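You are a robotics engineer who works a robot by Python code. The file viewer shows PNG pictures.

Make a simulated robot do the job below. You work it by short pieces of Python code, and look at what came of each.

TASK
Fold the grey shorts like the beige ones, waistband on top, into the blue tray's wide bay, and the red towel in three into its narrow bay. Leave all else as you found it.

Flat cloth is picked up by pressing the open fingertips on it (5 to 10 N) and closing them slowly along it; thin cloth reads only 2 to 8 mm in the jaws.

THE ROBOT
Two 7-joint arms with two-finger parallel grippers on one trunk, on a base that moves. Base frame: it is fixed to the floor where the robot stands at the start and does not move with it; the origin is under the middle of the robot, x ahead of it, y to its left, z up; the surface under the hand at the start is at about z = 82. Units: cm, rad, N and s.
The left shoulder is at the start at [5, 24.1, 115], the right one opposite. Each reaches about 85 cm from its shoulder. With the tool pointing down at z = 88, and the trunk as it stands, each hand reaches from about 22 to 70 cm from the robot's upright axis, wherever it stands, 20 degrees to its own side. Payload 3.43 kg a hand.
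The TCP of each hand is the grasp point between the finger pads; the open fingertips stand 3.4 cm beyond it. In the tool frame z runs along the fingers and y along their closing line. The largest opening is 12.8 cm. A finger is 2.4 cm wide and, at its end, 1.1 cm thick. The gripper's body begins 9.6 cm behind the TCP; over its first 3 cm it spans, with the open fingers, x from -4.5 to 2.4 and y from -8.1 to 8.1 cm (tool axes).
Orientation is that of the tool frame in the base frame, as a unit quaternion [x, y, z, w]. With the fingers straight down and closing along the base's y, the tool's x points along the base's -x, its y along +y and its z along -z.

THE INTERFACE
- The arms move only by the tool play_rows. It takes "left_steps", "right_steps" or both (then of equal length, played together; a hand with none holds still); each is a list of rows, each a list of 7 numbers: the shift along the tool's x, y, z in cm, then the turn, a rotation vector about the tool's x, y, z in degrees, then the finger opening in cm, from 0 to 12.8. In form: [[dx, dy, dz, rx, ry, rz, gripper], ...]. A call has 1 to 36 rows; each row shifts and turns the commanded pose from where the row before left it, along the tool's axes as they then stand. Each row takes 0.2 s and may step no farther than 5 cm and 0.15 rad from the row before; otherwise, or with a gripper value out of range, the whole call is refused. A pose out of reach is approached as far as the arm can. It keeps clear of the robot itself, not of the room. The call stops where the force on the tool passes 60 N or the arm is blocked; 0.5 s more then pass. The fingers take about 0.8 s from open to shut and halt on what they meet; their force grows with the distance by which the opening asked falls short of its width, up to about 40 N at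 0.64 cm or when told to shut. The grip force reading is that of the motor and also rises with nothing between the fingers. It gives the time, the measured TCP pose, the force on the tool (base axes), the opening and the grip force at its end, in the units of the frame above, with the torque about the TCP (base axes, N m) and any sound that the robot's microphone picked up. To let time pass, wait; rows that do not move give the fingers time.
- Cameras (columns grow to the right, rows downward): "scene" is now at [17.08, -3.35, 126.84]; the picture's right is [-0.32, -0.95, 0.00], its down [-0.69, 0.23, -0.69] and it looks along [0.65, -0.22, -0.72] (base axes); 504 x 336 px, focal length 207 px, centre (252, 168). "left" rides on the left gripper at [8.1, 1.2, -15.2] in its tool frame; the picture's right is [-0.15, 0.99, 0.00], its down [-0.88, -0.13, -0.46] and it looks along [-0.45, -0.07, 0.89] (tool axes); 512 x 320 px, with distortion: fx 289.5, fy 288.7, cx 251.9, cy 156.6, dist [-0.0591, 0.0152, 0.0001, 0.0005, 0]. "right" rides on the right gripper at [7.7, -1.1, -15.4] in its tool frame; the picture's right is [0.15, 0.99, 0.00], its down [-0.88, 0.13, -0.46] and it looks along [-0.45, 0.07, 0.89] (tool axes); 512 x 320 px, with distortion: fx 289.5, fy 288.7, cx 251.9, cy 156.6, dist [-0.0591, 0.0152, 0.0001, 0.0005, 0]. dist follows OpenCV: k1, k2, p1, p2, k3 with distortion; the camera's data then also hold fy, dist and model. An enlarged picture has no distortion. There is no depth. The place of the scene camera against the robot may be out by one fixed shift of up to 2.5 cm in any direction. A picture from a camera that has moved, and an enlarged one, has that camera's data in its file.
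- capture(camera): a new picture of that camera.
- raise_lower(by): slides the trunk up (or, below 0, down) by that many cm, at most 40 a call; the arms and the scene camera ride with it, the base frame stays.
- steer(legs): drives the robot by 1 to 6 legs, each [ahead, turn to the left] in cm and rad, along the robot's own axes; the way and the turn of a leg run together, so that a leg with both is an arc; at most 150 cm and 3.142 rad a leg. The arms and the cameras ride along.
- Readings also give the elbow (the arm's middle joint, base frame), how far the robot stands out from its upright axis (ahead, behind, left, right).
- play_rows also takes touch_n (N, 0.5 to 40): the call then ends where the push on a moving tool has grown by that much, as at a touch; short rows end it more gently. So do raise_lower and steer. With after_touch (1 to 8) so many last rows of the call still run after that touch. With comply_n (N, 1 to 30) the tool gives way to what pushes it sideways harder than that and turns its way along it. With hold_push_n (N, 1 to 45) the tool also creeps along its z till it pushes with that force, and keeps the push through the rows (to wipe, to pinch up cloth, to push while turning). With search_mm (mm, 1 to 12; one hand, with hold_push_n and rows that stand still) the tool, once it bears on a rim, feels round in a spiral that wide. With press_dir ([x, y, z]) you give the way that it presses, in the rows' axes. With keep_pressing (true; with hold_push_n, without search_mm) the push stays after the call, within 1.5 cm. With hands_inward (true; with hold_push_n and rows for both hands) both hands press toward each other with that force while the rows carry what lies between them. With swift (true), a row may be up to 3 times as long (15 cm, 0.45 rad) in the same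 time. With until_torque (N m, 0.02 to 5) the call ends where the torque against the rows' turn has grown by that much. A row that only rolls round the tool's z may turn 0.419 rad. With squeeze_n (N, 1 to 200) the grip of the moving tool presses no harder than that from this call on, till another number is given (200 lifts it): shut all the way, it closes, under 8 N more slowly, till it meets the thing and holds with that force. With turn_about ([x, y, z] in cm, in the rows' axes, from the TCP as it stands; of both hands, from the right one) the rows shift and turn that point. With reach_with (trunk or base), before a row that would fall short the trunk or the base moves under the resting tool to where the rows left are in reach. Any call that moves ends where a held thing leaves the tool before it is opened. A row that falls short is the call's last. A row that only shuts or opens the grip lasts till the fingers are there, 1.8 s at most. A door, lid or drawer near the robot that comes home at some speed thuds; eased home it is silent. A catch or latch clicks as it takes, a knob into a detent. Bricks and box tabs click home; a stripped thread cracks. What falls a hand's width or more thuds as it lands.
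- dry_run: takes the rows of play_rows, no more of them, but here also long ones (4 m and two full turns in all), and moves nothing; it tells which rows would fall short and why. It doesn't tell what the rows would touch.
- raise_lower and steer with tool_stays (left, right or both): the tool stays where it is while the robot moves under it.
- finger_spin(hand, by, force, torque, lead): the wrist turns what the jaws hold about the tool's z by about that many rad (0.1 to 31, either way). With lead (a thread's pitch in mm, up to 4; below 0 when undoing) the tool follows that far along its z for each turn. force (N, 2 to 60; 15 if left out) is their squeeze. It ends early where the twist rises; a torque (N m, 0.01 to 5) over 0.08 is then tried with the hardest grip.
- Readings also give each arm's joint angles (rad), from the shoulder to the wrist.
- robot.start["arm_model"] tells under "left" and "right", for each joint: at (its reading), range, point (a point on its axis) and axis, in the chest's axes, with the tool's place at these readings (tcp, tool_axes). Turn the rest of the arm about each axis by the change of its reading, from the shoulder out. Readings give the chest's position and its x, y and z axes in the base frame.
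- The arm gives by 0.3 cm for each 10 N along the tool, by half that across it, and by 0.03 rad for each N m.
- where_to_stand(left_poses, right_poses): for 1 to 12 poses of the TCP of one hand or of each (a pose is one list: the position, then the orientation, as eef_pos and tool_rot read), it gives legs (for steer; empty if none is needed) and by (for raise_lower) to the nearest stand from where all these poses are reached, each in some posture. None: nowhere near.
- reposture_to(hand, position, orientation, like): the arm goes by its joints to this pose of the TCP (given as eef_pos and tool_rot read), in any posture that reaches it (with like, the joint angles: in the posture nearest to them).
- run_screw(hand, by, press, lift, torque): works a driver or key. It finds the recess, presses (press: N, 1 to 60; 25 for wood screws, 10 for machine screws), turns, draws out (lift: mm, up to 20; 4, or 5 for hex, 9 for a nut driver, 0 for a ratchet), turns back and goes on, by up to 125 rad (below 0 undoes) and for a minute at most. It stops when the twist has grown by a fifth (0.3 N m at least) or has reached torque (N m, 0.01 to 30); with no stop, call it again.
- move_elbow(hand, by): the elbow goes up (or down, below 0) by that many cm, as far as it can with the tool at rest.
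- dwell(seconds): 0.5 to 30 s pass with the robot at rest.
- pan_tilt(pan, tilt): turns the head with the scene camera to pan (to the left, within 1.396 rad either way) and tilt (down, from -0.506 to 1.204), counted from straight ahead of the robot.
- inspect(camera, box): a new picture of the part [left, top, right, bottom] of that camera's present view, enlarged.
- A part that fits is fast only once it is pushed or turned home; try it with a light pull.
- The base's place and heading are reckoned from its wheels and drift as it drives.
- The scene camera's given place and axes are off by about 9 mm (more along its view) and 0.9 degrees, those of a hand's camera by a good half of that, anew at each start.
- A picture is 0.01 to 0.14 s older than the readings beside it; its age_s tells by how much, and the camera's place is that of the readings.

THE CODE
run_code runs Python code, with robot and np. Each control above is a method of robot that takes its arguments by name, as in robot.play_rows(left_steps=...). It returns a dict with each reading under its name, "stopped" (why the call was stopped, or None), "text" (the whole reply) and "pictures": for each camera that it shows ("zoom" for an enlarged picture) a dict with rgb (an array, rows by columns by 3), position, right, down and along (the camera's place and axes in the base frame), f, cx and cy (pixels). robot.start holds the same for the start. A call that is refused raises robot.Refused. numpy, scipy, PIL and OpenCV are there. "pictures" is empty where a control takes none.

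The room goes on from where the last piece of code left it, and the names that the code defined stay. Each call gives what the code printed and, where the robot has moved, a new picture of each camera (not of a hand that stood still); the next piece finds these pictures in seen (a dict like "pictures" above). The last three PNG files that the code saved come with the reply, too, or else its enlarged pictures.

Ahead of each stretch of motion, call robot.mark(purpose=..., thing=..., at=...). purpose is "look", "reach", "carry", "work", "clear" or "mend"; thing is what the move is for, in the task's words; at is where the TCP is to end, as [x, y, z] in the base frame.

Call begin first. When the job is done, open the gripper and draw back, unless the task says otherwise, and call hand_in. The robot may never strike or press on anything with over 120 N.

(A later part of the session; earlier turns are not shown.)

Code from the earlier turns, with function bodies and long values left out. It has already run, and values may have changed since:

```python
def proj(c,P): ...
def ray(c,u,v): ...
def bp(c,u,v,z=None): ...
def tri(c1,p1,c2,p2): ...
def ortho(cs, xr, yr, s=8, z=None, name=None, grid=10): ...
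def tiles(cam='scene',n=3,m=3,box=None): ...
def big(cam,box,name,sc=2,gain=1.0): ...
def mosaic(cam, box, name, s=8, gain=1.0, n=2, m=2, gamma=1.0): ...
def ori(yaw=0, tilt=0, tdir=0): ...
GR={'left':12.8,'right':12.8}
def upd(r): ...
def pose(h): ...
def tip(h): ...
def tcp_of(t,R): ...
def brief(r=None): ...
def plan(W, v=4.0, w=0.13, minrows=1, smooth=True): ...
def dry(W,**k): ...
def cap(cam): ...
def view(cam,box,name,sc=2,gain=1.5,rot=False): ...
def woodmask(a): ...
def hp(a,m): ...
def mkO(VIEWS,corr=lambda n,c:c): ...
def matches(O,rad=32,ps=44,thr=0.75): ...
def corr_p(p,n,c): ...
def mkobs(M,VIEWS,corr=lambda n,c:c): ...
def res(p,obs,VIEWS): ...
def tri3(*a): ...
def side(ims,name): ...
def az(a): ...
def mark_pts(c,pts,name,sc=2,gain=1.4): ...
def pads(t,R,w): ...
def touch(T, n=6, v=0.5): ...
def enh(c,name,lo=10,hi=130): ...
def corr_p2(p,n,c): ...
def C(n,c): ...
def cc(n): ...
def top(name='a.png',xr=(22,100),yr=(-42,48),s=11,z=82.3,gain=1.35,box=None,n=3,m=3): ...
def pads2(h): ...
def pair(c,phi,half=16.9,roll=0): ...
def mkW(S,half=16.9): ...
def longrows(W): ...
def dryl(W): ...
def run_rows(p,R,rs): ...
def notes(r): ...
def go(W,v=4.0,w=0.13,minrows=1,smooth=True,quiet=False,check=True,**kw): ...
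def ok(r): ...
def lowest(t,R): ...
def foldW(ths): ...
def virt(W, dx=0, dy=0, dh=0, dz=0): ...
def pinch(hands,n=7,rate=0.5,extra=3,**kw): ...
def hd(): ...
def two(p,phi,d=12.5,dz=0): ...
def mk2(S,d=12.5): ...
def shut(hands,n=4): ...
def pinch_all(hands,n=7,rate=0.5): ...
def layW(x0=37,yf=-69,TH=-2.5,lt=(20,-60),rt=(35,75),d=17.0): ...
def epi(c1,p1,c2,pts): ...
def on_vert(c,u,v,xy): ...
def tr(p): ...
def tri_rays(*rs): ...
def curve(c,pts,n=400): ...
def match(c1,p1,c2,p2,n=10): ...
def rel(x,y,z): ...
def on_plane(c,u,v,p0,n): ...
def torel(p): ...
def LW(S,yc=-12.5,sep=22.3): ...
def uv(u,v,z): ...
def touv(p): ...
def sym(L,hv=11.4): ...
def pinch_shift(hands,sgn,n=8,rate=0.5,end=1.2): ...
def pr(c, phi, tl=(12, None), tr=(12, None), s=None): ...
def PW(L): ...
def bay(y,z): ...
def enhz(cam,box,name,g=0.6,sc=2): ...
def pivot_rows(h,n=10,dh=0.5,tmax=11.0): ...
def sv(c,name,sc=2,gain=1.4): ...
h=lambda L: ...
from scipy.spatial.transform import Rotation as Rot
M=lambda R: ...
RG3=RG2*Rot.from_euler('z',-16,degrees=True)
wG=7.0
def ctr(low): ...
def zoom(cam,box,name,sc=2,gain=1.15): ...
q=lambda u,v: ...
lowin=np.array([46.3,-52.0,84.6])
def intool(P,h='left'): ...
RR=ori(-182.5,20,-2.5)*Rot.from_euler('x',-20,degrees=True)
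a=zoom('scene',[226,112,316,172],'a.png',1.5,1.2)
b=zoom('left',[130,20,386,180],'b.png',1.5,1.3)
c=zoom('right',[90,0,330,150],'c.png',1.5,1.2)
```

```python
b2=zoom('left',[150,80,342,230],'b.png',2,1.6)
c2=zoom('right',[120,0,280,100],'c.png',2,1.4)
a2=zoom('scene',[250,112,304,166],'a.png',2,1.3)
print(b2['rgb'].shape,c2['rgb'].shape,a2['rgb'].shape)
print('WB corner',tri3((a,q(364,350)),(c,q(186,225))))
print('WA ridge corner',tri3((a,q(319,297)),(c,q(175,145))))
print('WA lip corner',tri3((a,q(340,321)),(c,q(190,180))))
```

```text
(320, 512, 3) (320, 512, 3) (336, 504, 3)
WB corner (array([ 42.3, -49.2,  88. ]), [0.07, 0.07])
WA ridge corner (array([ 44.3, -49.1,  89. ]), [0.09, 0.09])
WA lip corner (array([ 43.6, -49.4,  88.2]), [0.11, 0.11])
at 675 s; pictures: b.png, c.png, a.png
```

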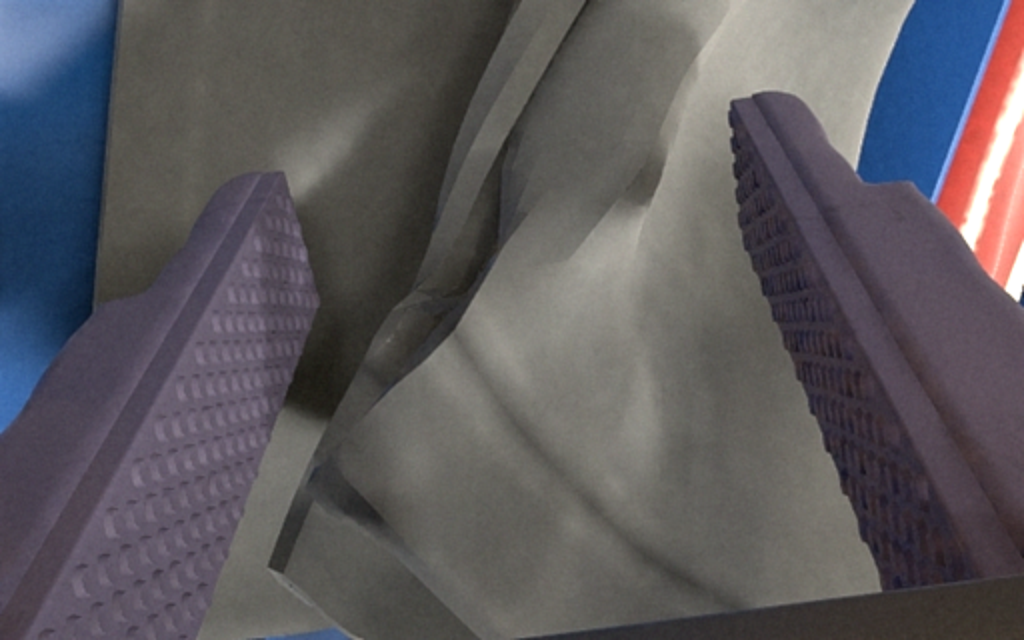

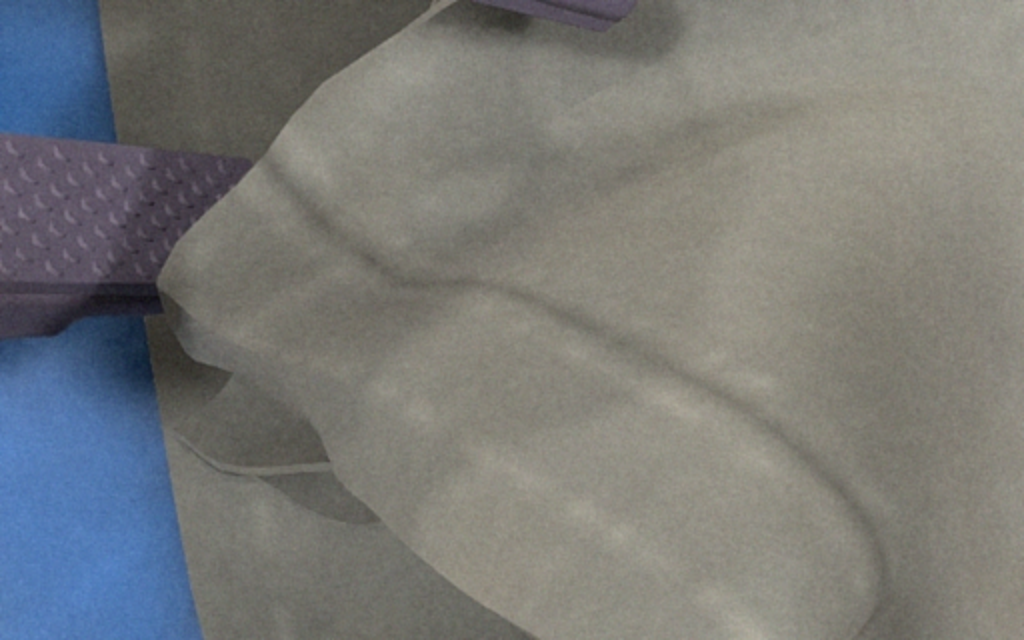

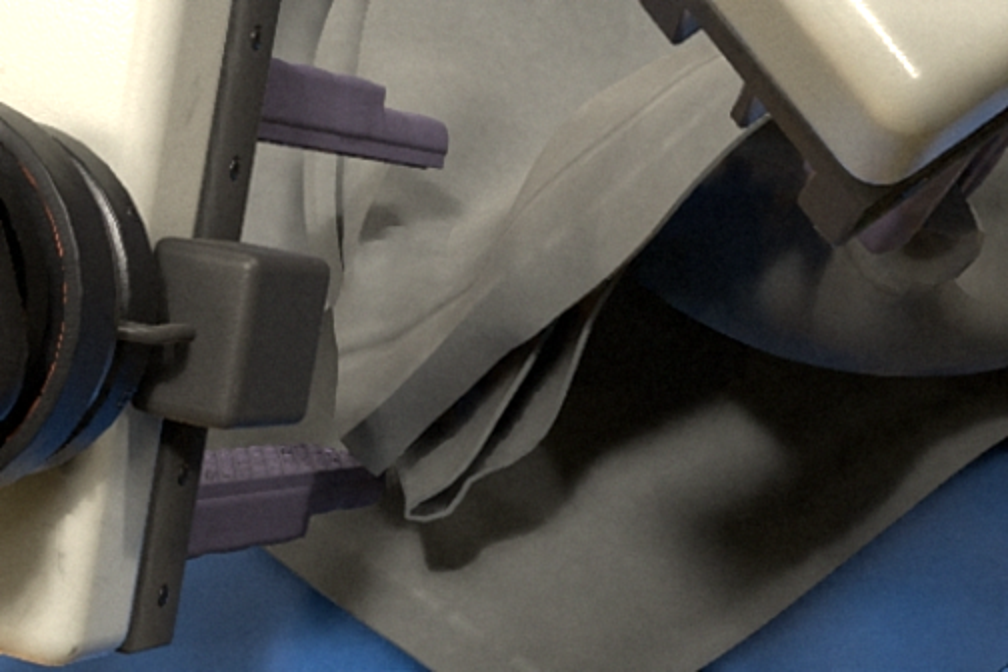

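```python
H=lambda u,v:(u/2,v/2)
for n,pa,pb,pc in (('WB corner',(408,517),(270,568),(166,427)),('WA ridge',(340,438),(335,440),(160,284)),('WA lip',(378,475),(308,492),(190,356)),('WA seam',(338,358),(452,333),(268,158))):
    print(n,tri3((a2,H(*pa)),(b2,H(*pb)),(c2,H(*pc))),tri3((b2,H(*pb)),(c2,H(*pc)))[0],tri3((a2,H(*pa)),(b2,H(*pb)))[0])
print('WA side',match(b2,h([(335,440),(452,333),(505,245),(515,140)]),c2,h([(160,284),(268,158),(320,85),(440,5)]),6))
print('WB side',match(b2,h([(270,568),(312,462),(370,350),(412,290),(440,200)]),a2,h([(408,517),(395,470),(335,400),(325,300),(305,200)]),6))
print('WB low edge',match(a2,h([(408,517),(455,513),(470,480),(545,440),(600,300)]),c2,h([(166,427),(220,470),(260,478),(345,521),(385,520)]),6))
print('WA ridge',match(a2,h([(340,438),(490,295),(540,150),(650,60)]),c2,h([(160,284),(250,350),(420,410),(600,510),(800,630)]),6))
print('WA seam',match(b2,h([(452,333),(520,430),(620,520),(730,605)]),c2,h([(268,158),(405,280),(490,285),(700,385)]),6))
```

```text
WB corner (array([ 42.7, -49.4,  87.3]), [0.26, 0.18, 0.26]) [ 42.7 -49.3  87.1] [ 42.8 -49.6  87.1]
WA ridge (array([ 44.9, -49.4,  87.8]), [0.33, 0.29, 0.48]) [ 44.9 -49.4  87.5] [ 45.2 -49.7  87.7]
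WA lip (array([ 43.9, -49.7,  87.3]), [0.26, 0.2, 0.33]) [ 43.8 -49.7  87.1] [ 44.1 -49.9  87.3]
WA seam (array([ 46.7, -51. ,  88.1]), [0.25, 0.2, 0.36]) [ 46.6 -51.   87.9] [ 46.8 -51.2  88.1]
WA side [(array([ 45.1, -49.7,  87.6]), 0.0), (array([ 45.9, -50.4,  87.7]), 0.0), (array([ 46.7, -51. ,  87.9]), 0.0), (array([ 47.5, -51.7,  87.9]), 0.01), (array([ 48.4, -52.7,  87.3]), 0.01), (array([ 49.3, -53.7,  86.3]), 0.0)]
WB side [(array([ 42.8, -49.6,  87.1]), 0.14), (array([ 43.5, -50.4,  86.5]), 0.0), (array([ 44.5, -51.1,  86.1]), 0.01), (array([ 45.9, -51.2,  86.5]), 0.0), (array([ 47.2, -51.5,  86.8]), 0.0), (array([ 48.2, -52.4,  86.1]), 0.01)]
WB low edge [(array([ 42.4, -49.2,  88. ]), 0.0), (array([ 41.7, -50.2,  88.5]), 0.0), (array([ 41.2, -51. ,  89.6]), 0.0), (array([ 40.9, -51.9,  90.6]), 0.03), (array([ 40.5, -51.6,  93. ]), 0.17), (array([ 40.2, -51.4,  95.1]), 0.29)]
WA ridge [(array([ 44.4, -49.1,  89. ]), 0.13), (array([ 43.2, -49.8,  91.9]), 0.0), (array([ 42.3, -50.8,  94. ]), 0.01), (array([ 41.6, -50.7,  97.1]), 0.01), (array([ 41. , -51.2,  99.4]), 0.0), (array([ 40.2, -52.1, 101. ]), 0.0)]
WA seam [(array([ 45.4, -54.6,  85.3]), 0.0), (array([ 45. , -54. ,  87.1]), 0.0), (array([ 44.6, -53.7,  88.6]), 0.0), (array([ 44.3, -53.6,  90. ]), 0.0), (array([ 43.8, -54.3,  90.9]), 0.0), (array([ 43.1, -55.2,  91.9]), 0.0)]
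at 675 s; pictures: none, as the robot has not moved
```

```python
def frame(Z,Y):
    Z=np.array(Z,float);Z/=np.linalg.norm(Z);Y=np.array(Y,float);Y-=Z*(Y@Z);Y/=np.linalg.norm(Y)
    return Rot.from_matrix(np.c_[np.cross(Y,Z),Y,Z])
def hull(t,R,w,hand):
    P=[]
    g=np.linspace
    for x in g(-2.4,2.4,3):
        for y in g(-8.1,8.1,9):
            for z in (-13,-16,-19): P.append((x,y,z))
    for y in (-2,0,2):
        for z in (-13,-16): P.append((-4.5,y,z))
    for z in (-21,-24,-27,-30):
        for a_ in g(0,6.28,10): P.append((4.7*np.cos(a_),4.7*np.sin(a_),z))
    for x in (5,8,10.5):
        for y in (-2.5,2.5):
            for z in (-17,-21): P.append((x,y,z))
    for s in (-1,1):
        for z in g(0,-13,8):
            for x in (-1.2,1.2): P.append((x,s*(w/2+1.1+(1.2 if z<-2 else 0)),z))
    return R.apply(np.array(P))+np.array(t)
from scipy.spatial.distance import cdist
def clear(tl,Rl,wl,tr,Rr,wr=0):
    a_=hull(tl,Rl,wl,'left');b_=hull(tr,Rr,wr,'right')
    return round(cdist(a_,b_).min(),1), round(a_[:,2].min(),1), round(a_[a_[:,1]>-41.5][:,2].min(),1)
RB=frame((0.47,-0.68,-0.56),(0.84,0.15,0.52))
XB,YB,ZB=RB.as_matrix().T
TB=np.array([44.7,-52.6,87.7])
pts={'WBc':(42.7,-49.4,87.2),'WB1':(42,-50.4,87.7),'WB2':(41.5,-51.2,88.8),'WB3':(41.2,-52.1,89.8),'WBs1':(43.5,-50.4,86.5),'WBs2':(44.5,-51.1,86.1),'WBs3':(45.9,-51.2,86.5),'WAlip':(43.9,-49.7,87.3),'WAr':(44.9,-49.4,87.9),'WAr2':(43.7,-50.1,90.8),'WAr3':(42.8,-51.1,92.9),'WAs':(46.7,-51,88),'WAs2':(47.5,-51.7,87.9),'WAm':(45,-52.5,89.5)}
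for k,p in pts.items(): print(k,RB.inv().apply(np.array(p)-TB).round(1))
from scipy.spatial.transform import Slerp
sl=Slerp([0,1],Rot.concatenate([RG3,RB]))
t0=tip('left')
WP=[(t0+np.array([-0.3,4.0,0.2]),RG3,7),(np.array([44.5,-46.8,89.6]),sl(0.6),7),(TB-5.2*ZB,RB,7),(TB,RB,7)]
for t,R_,w_ in WP: print(np.round(t,1),clear(t,R_,w_,tip('right'),pose('right')[1]))
dry({'left':WP});
```

```text
WBc [ 2.1 -1.5 -2.8]
WB1 [ 0.8 -1.9 -2.8]
WB2 [-0.6 -1.9 -3.1]
WB3 [-1.9 -1.8 -3.2]
WBs1 [ 2.  -1.3 -1.4]
WBs2 [ 2.  -0.8 -0.2]
WBs3 [2.1 0.6 0.3]
WAlip [ 2.1 -0.4 -2.1]
WAr [ 2.2  0.8 -2.2]
WAr2 [-0.5  1.2 -3.9]
WAr3 [-2.8  1.3 -4.8]
WAs [ 1.5  2.1 -0.3]
WAs2 [1.3 2.6 0.6]
WAm [-1.   1.2 -0.9]
[ 47.4 -49.9  87.4] (np.float64(9.8), np.float64(83.7), np.float64(87.6))
[ 44.5 -46.8  89.6] (np.float64(8.1), np.float64(86.0), np.float64(88.4))
[ 42.3 -49.1  90.6] (np.float64(4.6), np.float64(87.4), np.float64(92.1))
[ 44.7 -52.6  87.7] (np.float64(4.8), np.float64(84.5), np.float64(89.2))
10 rows: every row is in reach
at 675 s; pictures: scene
```

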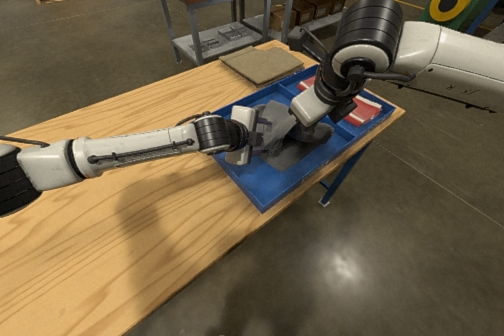

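```python
robot.mark(purpose='reach',thing='grey shorts waistband',at=[float(v) for v in tcp_of(TB,RB)])
r=go({'left':WP[:3]},v=1.8,w=0.1)
a=zoom('scene',[236,105,326,175],'a.png',2,1.3)
b=zoom('left',[130,50,386,230],'b.png',2,1.4)
c=zoom('right',[80,0,300,140],'c.png',2,1.3)
```

```text
t 678.3 stopped: None base [5.64, -10.42, -0.723] chest [5.54, -10.15, 122.47]
  left tip [ 42.4 -49.   90.7] z [ 0.47 -0.68 -0.56] y [0.84 0.15 0.52] F [-0.5, 2.4, 2.9] w 6.92 gf 0.0 q [0.67, 0.22, -1.23, 1.88, -0.13, -1.39, 0.41]
  right tip [ 36.6 -55.8  98.3] z [ 0.3  -0.35 -0.88] y [-0.16 -0.93  0.32] F [1.2, -0.3, -0.2] w 0.32 gf 40.0 q [1.42, 0.61, -1.41, 1.93, -2.14, 1.61, 0.65]
  > left joints allow a turn about the tool's z of: [4.538, -1.571]
at 679 s; pictures: scene, left, a.png, b.png, c.png
```

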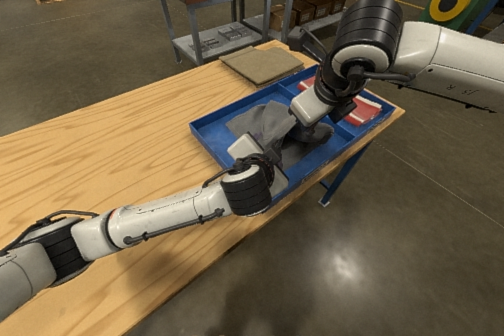

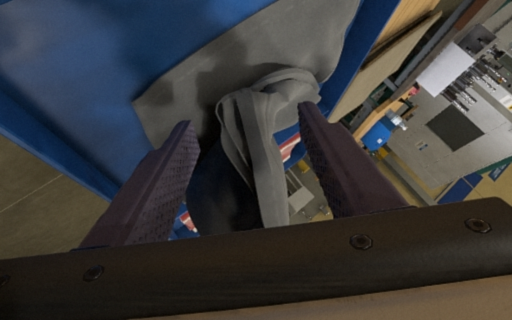

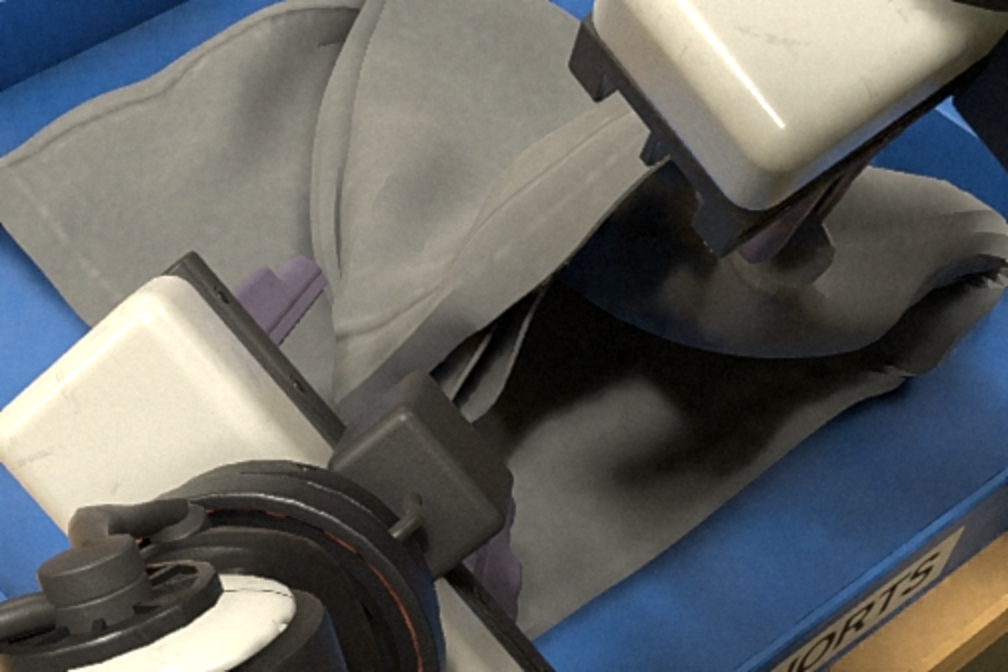

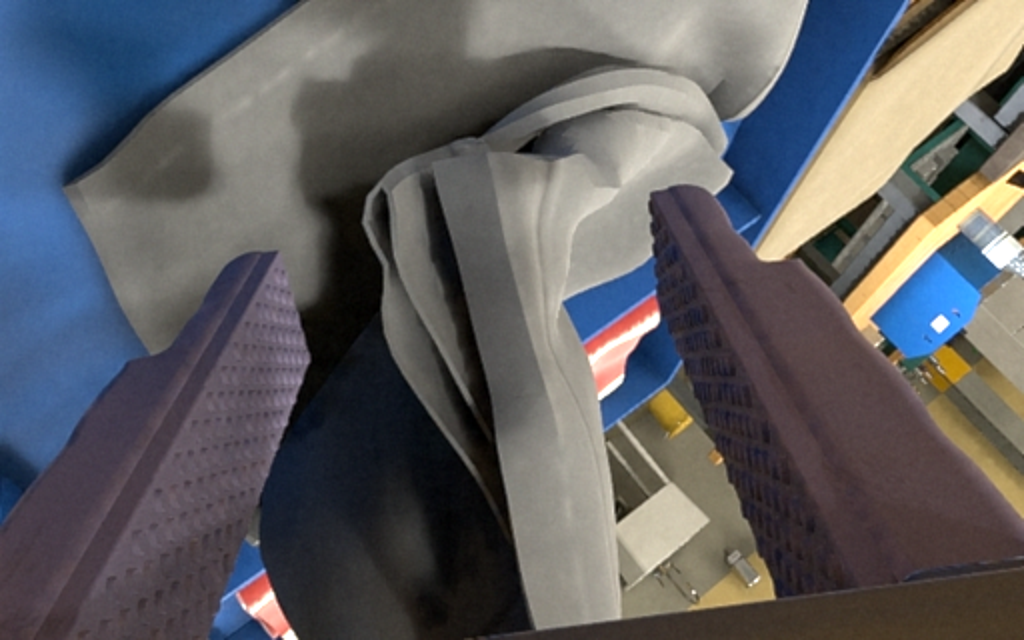

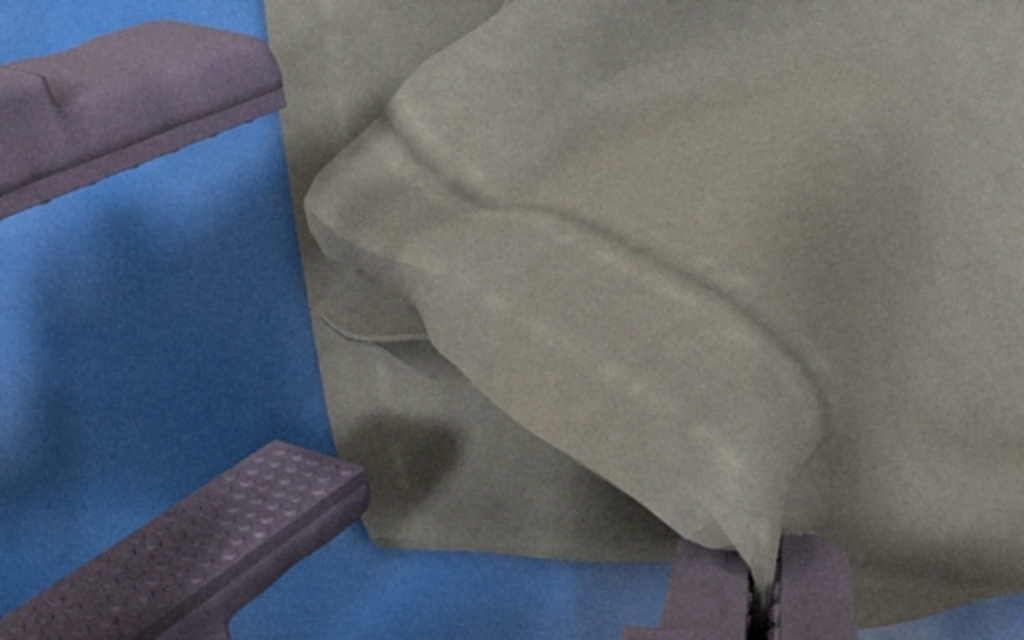

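```python
for n,pb,pc in (('WB corner',(381,184),(313,310)),('WA ridge',(487,153),(305,205)),('WA lip',(433,162),(326,255)),('WA seam',(552,160),(387,112))):
    P,e=tri3((b,H(*pb)),(c,H(*pc))); print(n,P,e,RB.inv().apply(P-TB).round(1))
```

```text
WB corner [ 42.5 -49.2  86.8] [0.13, 0.13] [ 2.4 -1.8 -2.8]
WA ridge [ 44.6 -49.1  87.6] [0.0, 0.0] [ 2.5  0.4 -2.4]
WA lip [ 43.7 -49.5  86.9] [0.04, 0.04] [ 2.5 -0.8 -2.1]
WA seam [ 46.5 -50.9  87.8] [0.02, 0.02] [ 1.6  1.8 -0.4]
at 679 s; pictures: none, as the robot has not moved
```

```python
TB2=TB+0.3*XB+0.3*ZB-0.1*YB
print(TB2,clear(TB2,RB,7,tip('right'),pose('right')[1]))
r=go({'left':[(TB2,RB,7)]},v=1.5)
b=zoom('left',[130,50,386,230],'b.png',2,1.5)
c=zoom('right',[80,0,300,140],'c.png',2,1.3)
```

```text
[ 44.83829795 -52.60450274  87.28665583] (np.float64(5.2), np.float64(84.1), np.float64(88.8))
t 679.7 stopped: None base [5.64, -10.42, -0.723] chest [5.53, -10.17, 122.46]
  left tip [ 44.7 -52.7  87.2] z [ 0.47 -0.68 -0.56] y [0.84 0.15 0.52] F [-1.9, 1.8, 3.4] w 6.92 gf 0.0 q [0.7, 0.17, -1.24, 1.65, -0.13, -1.22, 0.43]
  right tip [ 36.6 -55.8  98.3] z [ 0.3  -0.35 -0.88] y [-0.16 -0.93  0.32] F [1.4, -0.4, -0.3] w 0.32 gf 40.1 q [1.42, 0.61, -1.41, 1.93, -2.14, 1.61, 0.65]
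  > left joints allow a turn about the tool's z of: [4.712, -1.571]
at 680 s; pictures: scene, left, b.png, c.png
```

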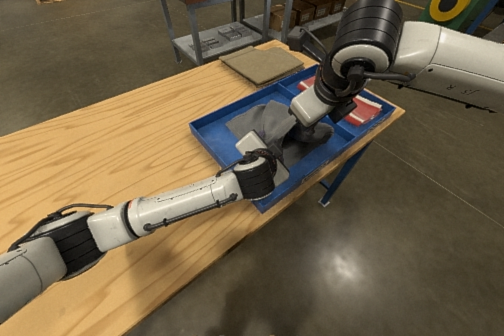

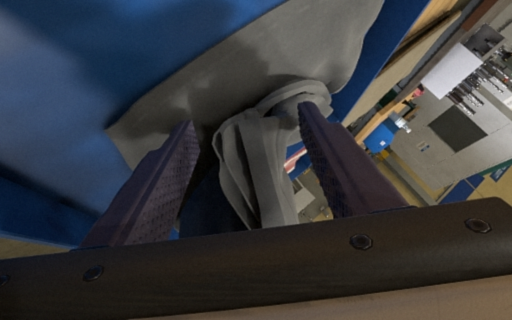

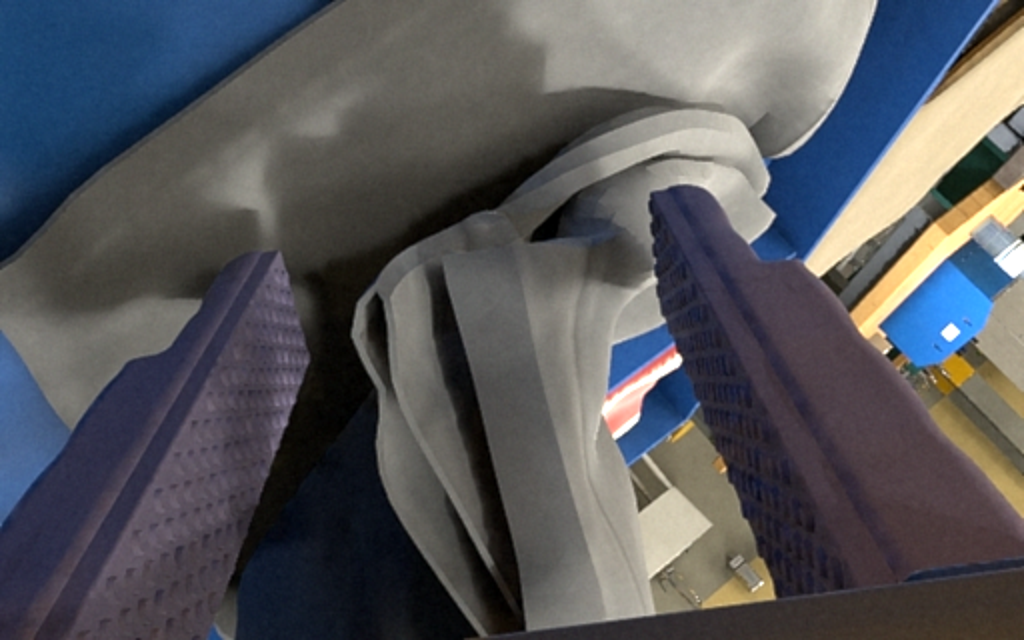

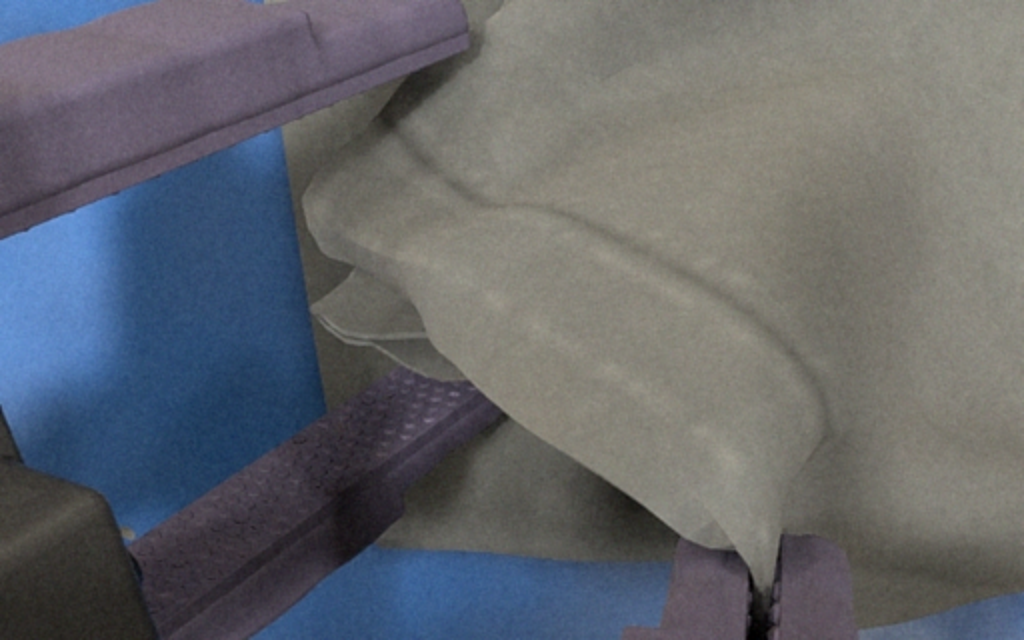

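```python
r=robot.play_rows(left_steps=[[0,0,0,0,0,0,0]]); upd(r); GR['left']=0; brief()
b=zoom('left',[170,70,340,200],'b.png',2,1.5)
c=zoom('right',[80,0,300,140],'c.png',2,1.3)
```

```text
t 684.9 stopped: None base [5.64, -10.42, -0.723] chest [5.53, -10.16, 122.46]
  left tip [ 44.8 -52.6  87.2] z [ 0.47 -0.68 -0.56] y [0.84 0.14 0.52] F [-1.1, 2.4, 3.5] w 0.72 gf 12.7 q [0.7, 0.18, -1.24, 1.66, -0.12, -1.21, 0.43]
  right tip [ 36.6 -55.8  98.3] z [ 0.3  -0.35 -0.88] y [-0.16 -0.93  0.32] F [1.4, -0.4, -0.4] w 0.32 gf 40.0 q [1.42, 0.61, -1.41, 1.93, -2.14, 1.61, 0.65]
  > left joints allow a turn about the tool's z of: [4.712, -1.571]
at 685 s; pictures: scene, left, b.png, c.png
```

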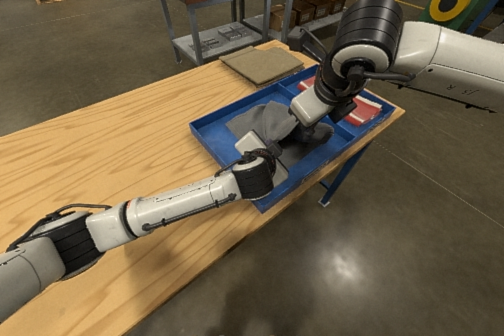

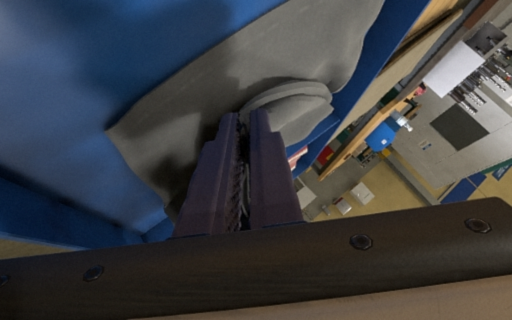

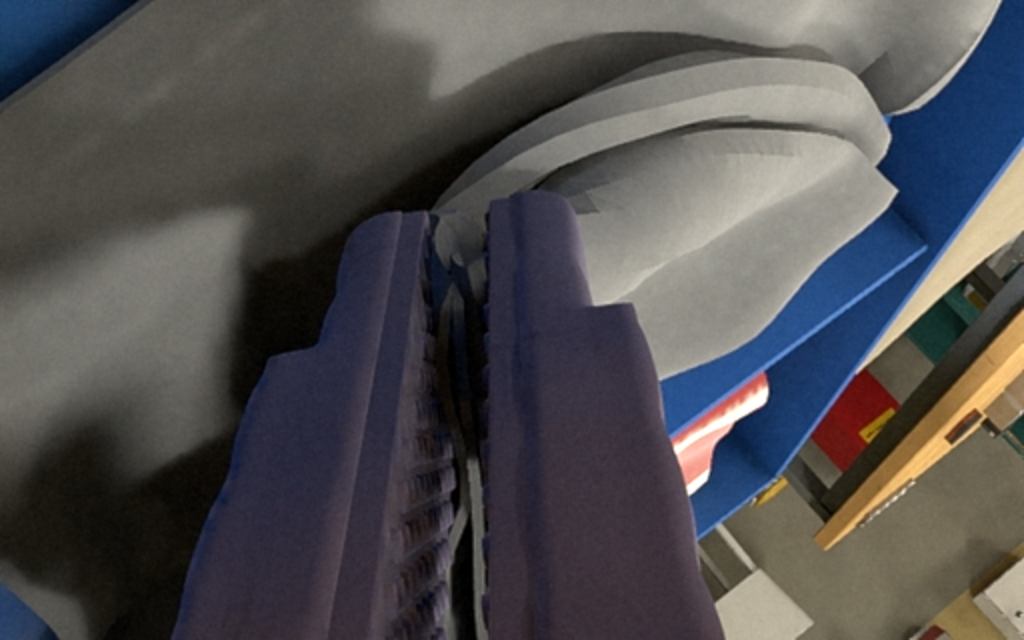

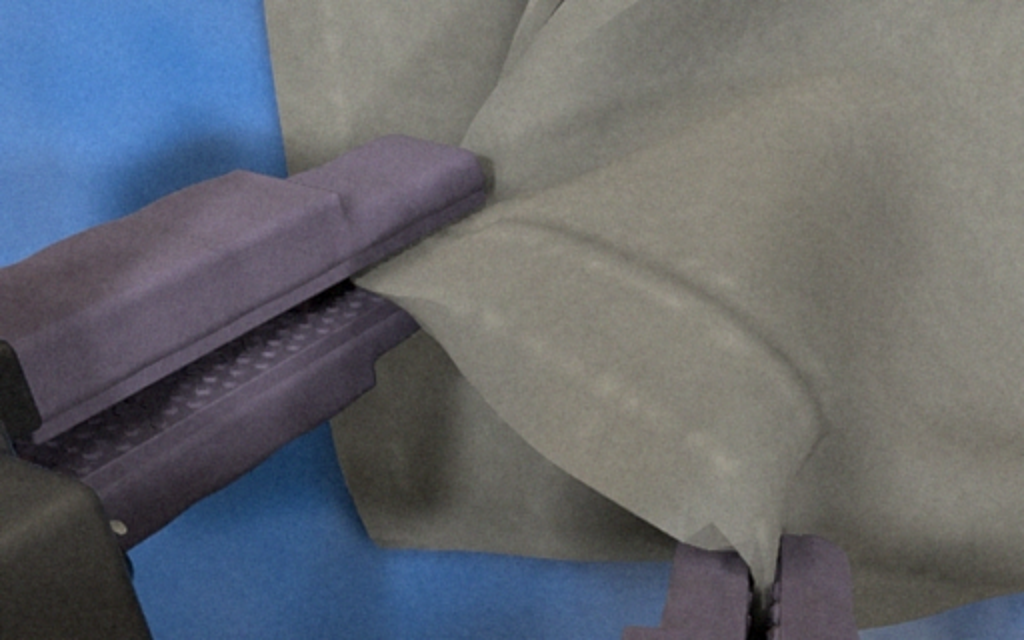

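```python
r=robot.dwell(seconds=0.5); upd(r); brief()
tl,tr=tip('left'),tip('right'); print(tl,tr,np.linalg.norm(tl-tr))
d=tr-tl; print('in left tool',pose('left')[1].inv().apply(d).round(1),' in right tool',pose('right')[1].inv().apply(-d).round(1))
```

```text
t 685.6 stopped: None base [5.64, -10.42, -0.723] chest [5.53, -10.16, 122.46]
  left tip [ 44.8 -52.6  87.2] z [ 0.47 -0.68 -0.56] y [0.84 0.14 0.52] F [-1.0, 2.4, 3.5] w 0.72 gf 12.9 q [0.7, 0.18, -1.24, 1.66, -0.12, -1.21, 0.43]
  right tip [ 36.6 -55.8  98.3] z [ 0.3  -0.35 -0.88] y [-0.16 -0.93  0.32] F [1.3, -0.4, -0.4] w 0.32 gf 40.2 q [1.42, 0.61, -1.41, 1.93, -2.14, 1.61, 0.65]
[ 44.7536132  -52.63507474  87.21049832] [ 36.57409066 -55.78481972  98.26349606] 14.106531872946006
in left tool [-11.6  -1.6  -7.9]  in right tool [ 3.8 -7.8 11.1]
at 686 s; pictures: scene
```

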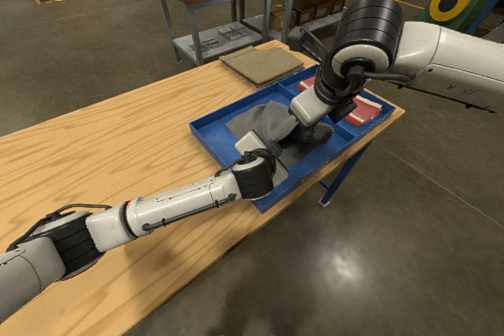

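```python
a=zoom('scene',[215,85,335,175],'a.png',2,1.3)
c=zoom('right',[0,0,512,320],'c.png',2,1.3)
for n,p in (('outer hem',(63.6,-50.5,82.8)),('inner hem',(37.2,-51.3,82.8)),('old fold far',(60,-73.3,83.3)),('old fold near',(35.3,-73.3,83.3))):
    print(n,np.round(np.array(proj(a,np.array(p)))*2))
```

```text
outer hem [156. 305.]
inner hem [582. 645.]
old fold far [552. 129.]
old fold near [958. 393.]
at 686 s; pictures: a.png, c.png
```

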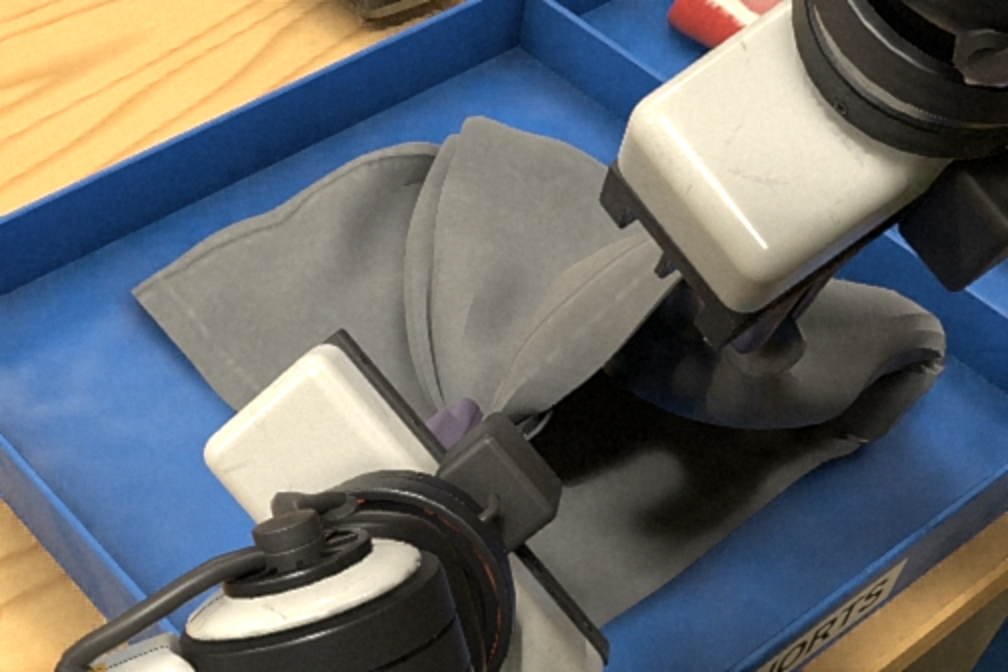

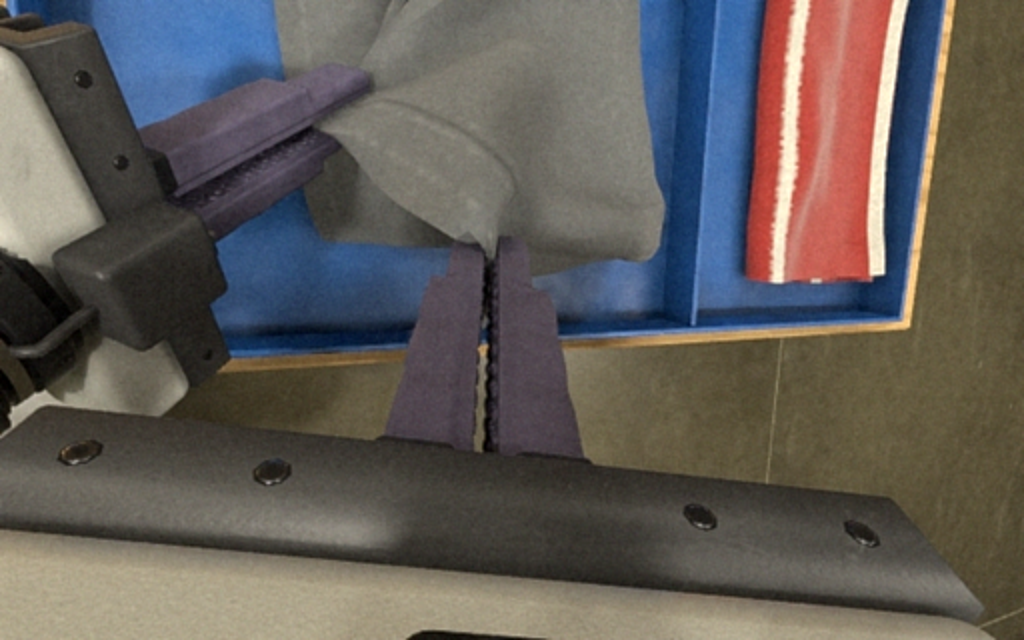

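```python
Rz25=Rot.from_euler('z',-2.5,degrees=True)
def RL(t,psi):
    t=np.radians(t);psi=np.radians(psi)
    Z0=np.array([0,-np.sin(t),-np.cos(t)]);Y0=np.array([0,-np.cos(t),np.sin(t)]);X0=np.array([1.,0,0])
    return Rz25*frame(np.cos(psi)*Z0+np.sin(psi)*X0,Y0)
def RRr(lean,rx): return ori(-182.5,lean,-2.5)*Rot.from_euler('x',rx,degrees=True)
A_=np.array
s1=Slerp([0,1],Rot.concatenate([RB,RL(48,20)]))
LW=[(A_([47.8,-54.8,91.8]),s1(0.45),0),(A_([50.1,-59.5,99.0]),RL(48,20),0),(A_([50.4,-64.5,105.6]),RL(38,16),0)]
RW=[(A_([36.8,-57.3,99.4]),RRr(22,-15),0),(A_([37.0,-60.3,102.0]),RRr(24,-6),0),(A_([36.9,-64.5,105.2]),RRr(26,0),0)]
LW2=[(A_([50.7,-58.5,100.5]),RL(42,16),0),(A_([51.0,-52.5,94.0]),RL(42,16),0),(A_([51.2,-48.3,88.0]),RL(36,14),0),(A_([51.3,-46.6,84.6]),RL(30,12),0)]
RW2=[(A_([37.2,-58.5,100.2]),RRr(26,0),0),(A_([37.5,-52.5,93.8]),RRr(26,0),0),(A_([37.7,-48.3,87.8]),RRr(26,0),0),(A_([37.8,-46.6,84.2]),RRr(26,0),0)]
for (t1,R1,_),(t2,R2,_2) in zip(LW+LW2,RW+RW2): print(t1,t2,round(np.linalg.norm(t1-t2),1),clear(t1,R1,0.7,t2,R2,0.3))
dry({'left':LW+LW2,'right':RW+RW2});
```

```text
[ 47.8 -54.8  91.8] [ 36.8 -57.3  99.4] 13.6 (np.float64(5.0), np.float64(90.3), np.float64(94.1))
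[ 50.1 -59.5  99. ] [ 37.  -60.3 102. ] 13.5 (np.float64(6.5), np.float64(97.6), np.float64(104.4))
Traceback (most recent call last):
  File "code223", line 14, in <module>
    for (t1,R1,_),(t2,R2,_2) in zip(LW+LW2,RW+RW2): print(t1,t2,round(np.linalg.norm(t1-t2),1),clear(t1,R1,0.7,t2,R2,0.3))
                                                                                               ~~~~~^^^^^^^^^^^^^^^^^^^^^
  File "code216", line 25, in clear
    return round(cdist(a_,b_).min(),1), round(a_[:,2].min(),1), round(a_[a_[:,1]>-41.5][:,2].min(),1)
                                                                      ~~~~~~~~~~~~~~~~~~~~~~~~~~^^
ValueError: zero-size array to reduction operation minimum which has no identity
at 686 s; pictures: none, as the robot has not moved
```

```python
def clear(tl,Rl,wl,tr,Rr,wr=0):
    a_=hull(tl,Rl,wl,'left');b_=hull(tr,Rr,wr,'right')
    m=(a_[:,1]>-40.6)&(a_[:,1]<-37.5)
    mb=(b_[:,0]<32.6)&(b_[:,0]>30)
    return float(round(cdist(a_,b_).min(),1)), float(round(a_[:,2].min(),1)), float(round(a_[m][:,2].min(),1)) if m.any() else None, float(round(b_[mb][:,2].min(),1)) if mb.any() else None
for (t1,R1,_),(t2,R2,_2) in zip(LW+LW2,RW+RW2): print(t1,t2,round(np.linalg.norm(t1-t2),1),clear(t1,R1,0.7,t2,R2,0.3))
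dry({'left':LW+LW2,'right':RW+RW2});
```

```text
[ 47.8 -54.8  91.8] [ 36.8 -57.3  99.4] 13.6 (5.0, 90.3, 94.1, 107.9)
[ 50.1 -59.5  99. ] [ 37.  -60.3 102. ] 13.5 (6.5, 97.6, 104.9, 109.7)
[ 50.4 -64.5 105.6] [ 36.9 -64.5 105.2] 13.5 (4.7, 104.4, None, 111.4)
[ 50.7 -58.5 100.5] [ 37.2 -58.5 100.2] 13.5 (5.6, 99.3, 108.2, 108.0)
[ 51.  -52.5  94. ] [ 37.5 -52.5  93.8] 13.5 (5.6, 92.8, 97.4, 101.6)
[ 51.2 -48.3  88. ] [ 37.7 -48.3  87.8] 13.5 (5.0, 86.9, 95.0, 95.6)
[ 51.3 -46.6  84.6] [ 37.8 -46.6  84.2] 13.5 (5.2, 83.7, 89.8, 92.0)
21 rows: every row is in reach
at 686 s; pictures: scene
```

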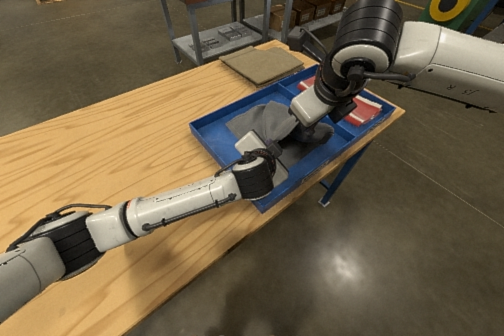

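```python
robot.mark(purpose='work',thing='grey shorts (shift the cross fold)',at=[float(v) for v in tcp_of(LW[-1][0],LW[-1][1])])
r=go({'left':LW,'right':RW},v=2.2,w=0.09)
a=zoom('scene',[200,50,340,180],'a.png',2,1.3)
b=zoom('left',[0,0,512,320],'b.png',2,1.3)
c=zoom('right',[0,0,512,320],'c.png',2,1.3)
```

```text
t 689.9 stopped: None base [5.64, -10.42, -0.723] chest [5.54, -10.15, 122.5]
  left tip [ 50.4 -64.4 105.6] z [ 0.25 -0.6  -0.76] y [-0.03 -0.79  0.62] F [-0.8, 1.4, 1.0] w 0.68 gf 12.6 q [1.55, -0.04, -1.39, 0.96, 1.06, -1.1, -1.3]
  right tip [ 36.8 -64.5 105.3] z [ 0.44 -0.02 -0.9 ] y [-0.05 -1.   -0.  ] F [-0.3, 0.6, 0.6] w 0.32 gf 40.2 q [1.44, 0.81, -1.16, 1.58, -1.69, 1.43, 0.06]
  > left joints allow a turn about the tool's z of: [1.745, -4.538]
  > right joints allow a turn about the tool's z of: [2.967, -2.967]
at 691 s; pictures: scene, right, left, a.png, b.png, c.png
```

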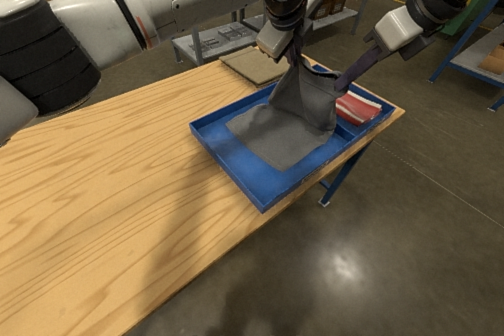

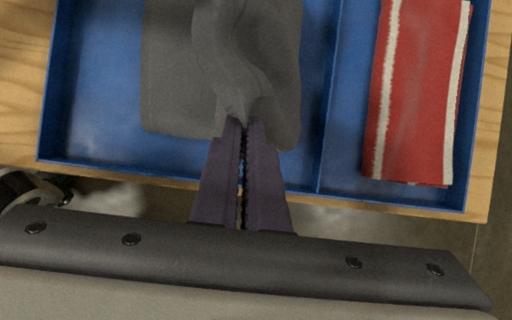

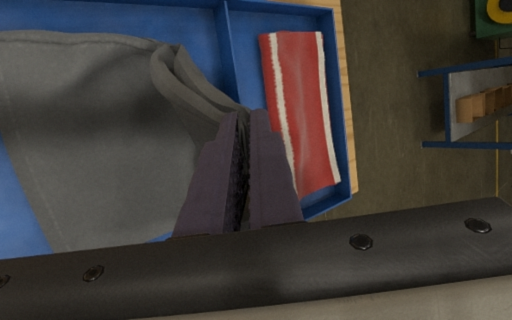

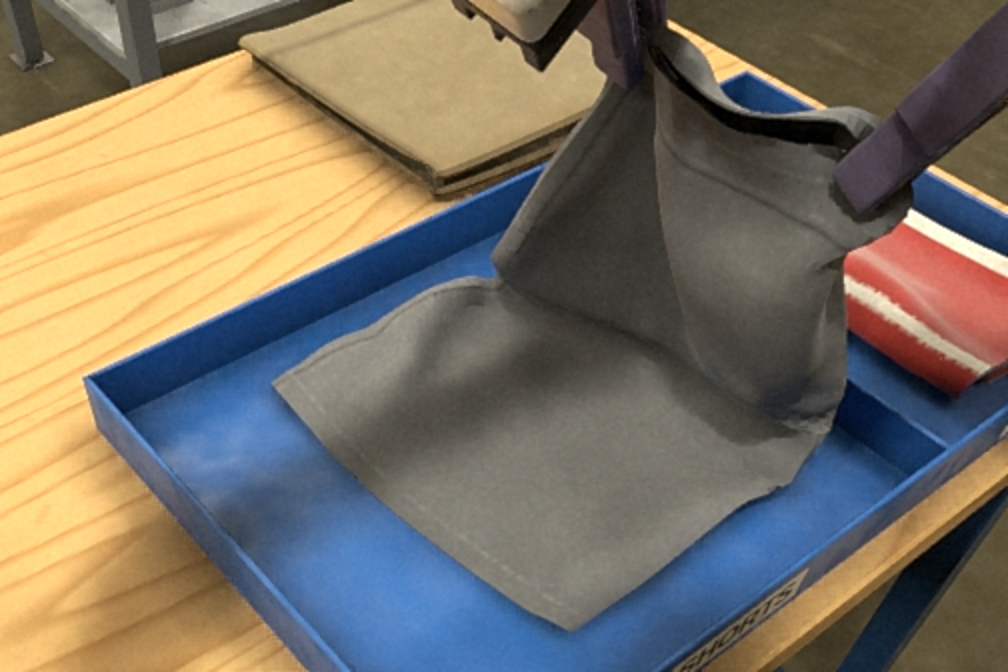

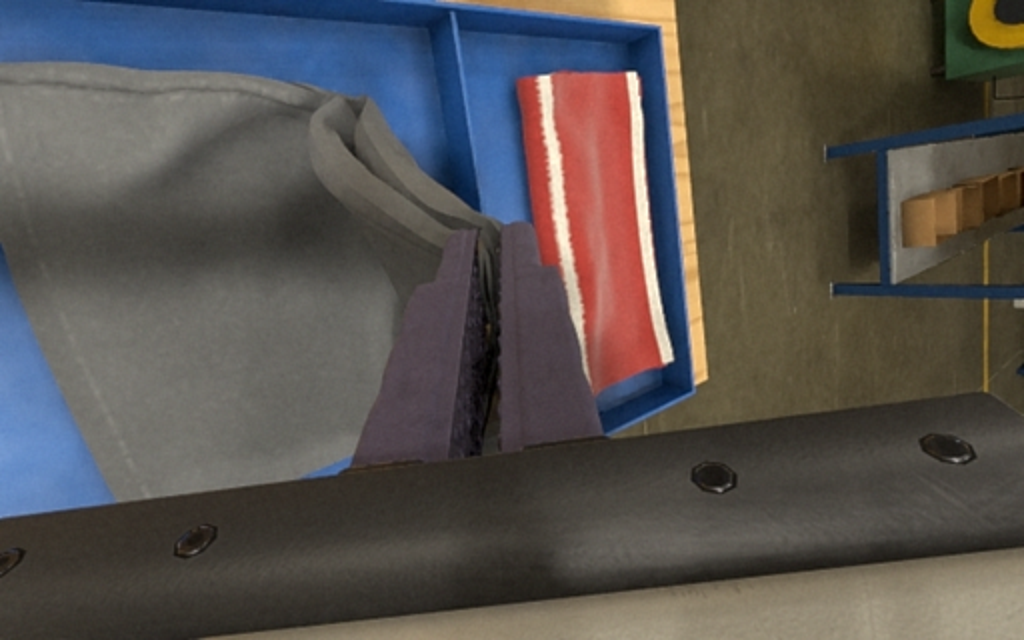

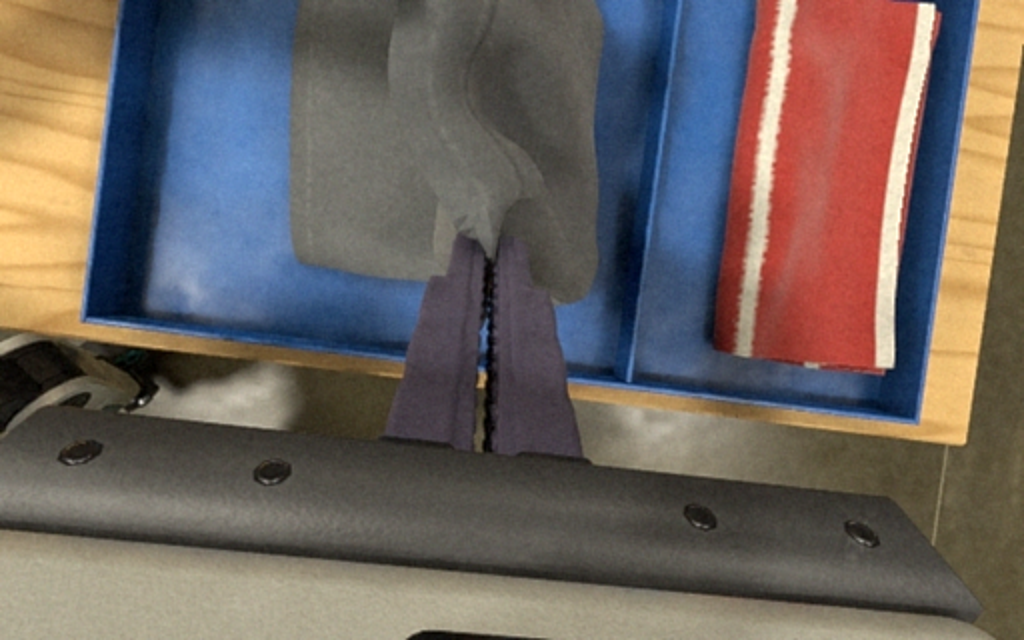

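```python
a_=C('scene',a);b_=C('left',b);c_=C('right',c)
print('far bend',tri3((a_,H(503,281)),(b_,H(337,93))))
print('far WB bulge',tri3((a_,H(491,258)),(b_,H(310,130))))
print('outer hem',bp(a_,*H(272,382),82.8),'inner hem',bp(a_,*H(570,631),82.8),bp(c_,*H(298,261),82.8))
print('far leg edge',match(a_,h([(272,382),(330,341),(365,328),(430,288),(470,277),(500,280)]),b_,h([(0,63),(70,62),(150,70),(240,75),(335,93)]),8))
print('near bend',tri3((a_,H(831,428)),(c_,H(575,303))))
print('crotch',bp(a_,*H(788,487),83))
print(tip('left'),tip('right'))
a=zoom('scene',[255,60,345,145],'a.png',2,1.5)
```

```text
far bend (array([ 61.8, -69.8,  82.9]), [0.25, 0.25])
far WB bulge (array([ 58.5, -65. ,  89. ]), [0.03, 0.03])
outer hem [ 63.95236452 -50.75892569  82.8       ] inner hem [ 37.05954529 -51.3386651   82.8       ] [ 37.37932512 -50.91364165  82.8       ]
far leg edge [(array([ 64.9, -51.8,  81.4]), 0.33), (array([ 64.2, -53.5,  82.9]), 0.0), (array([ 63.9, -55.9,  83.6]), 0.0), (array([ 63.5, -58.6,  83.5]), 0.01), (array([ 63.1, -61.1,  84.1]), 0.01), (array([ 62.7, -63.6,  84.8]), 0.01), (array([ 62.1, -66.3,  84.6]), 0.02), (array([ 61.7, -69.4,  83.2]), 0.22)]
near bend (array([ 35.8, -71.9,  86.6]), [0.14, 0.14])
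crotch [ 35.67516105 -69.51636548  83.        ]
[ 50.4374635  -64.44460818 105.64698798] [ 36.82154473 -64.54856676 105.26030132]
at 691 s; pictures: a.png
```

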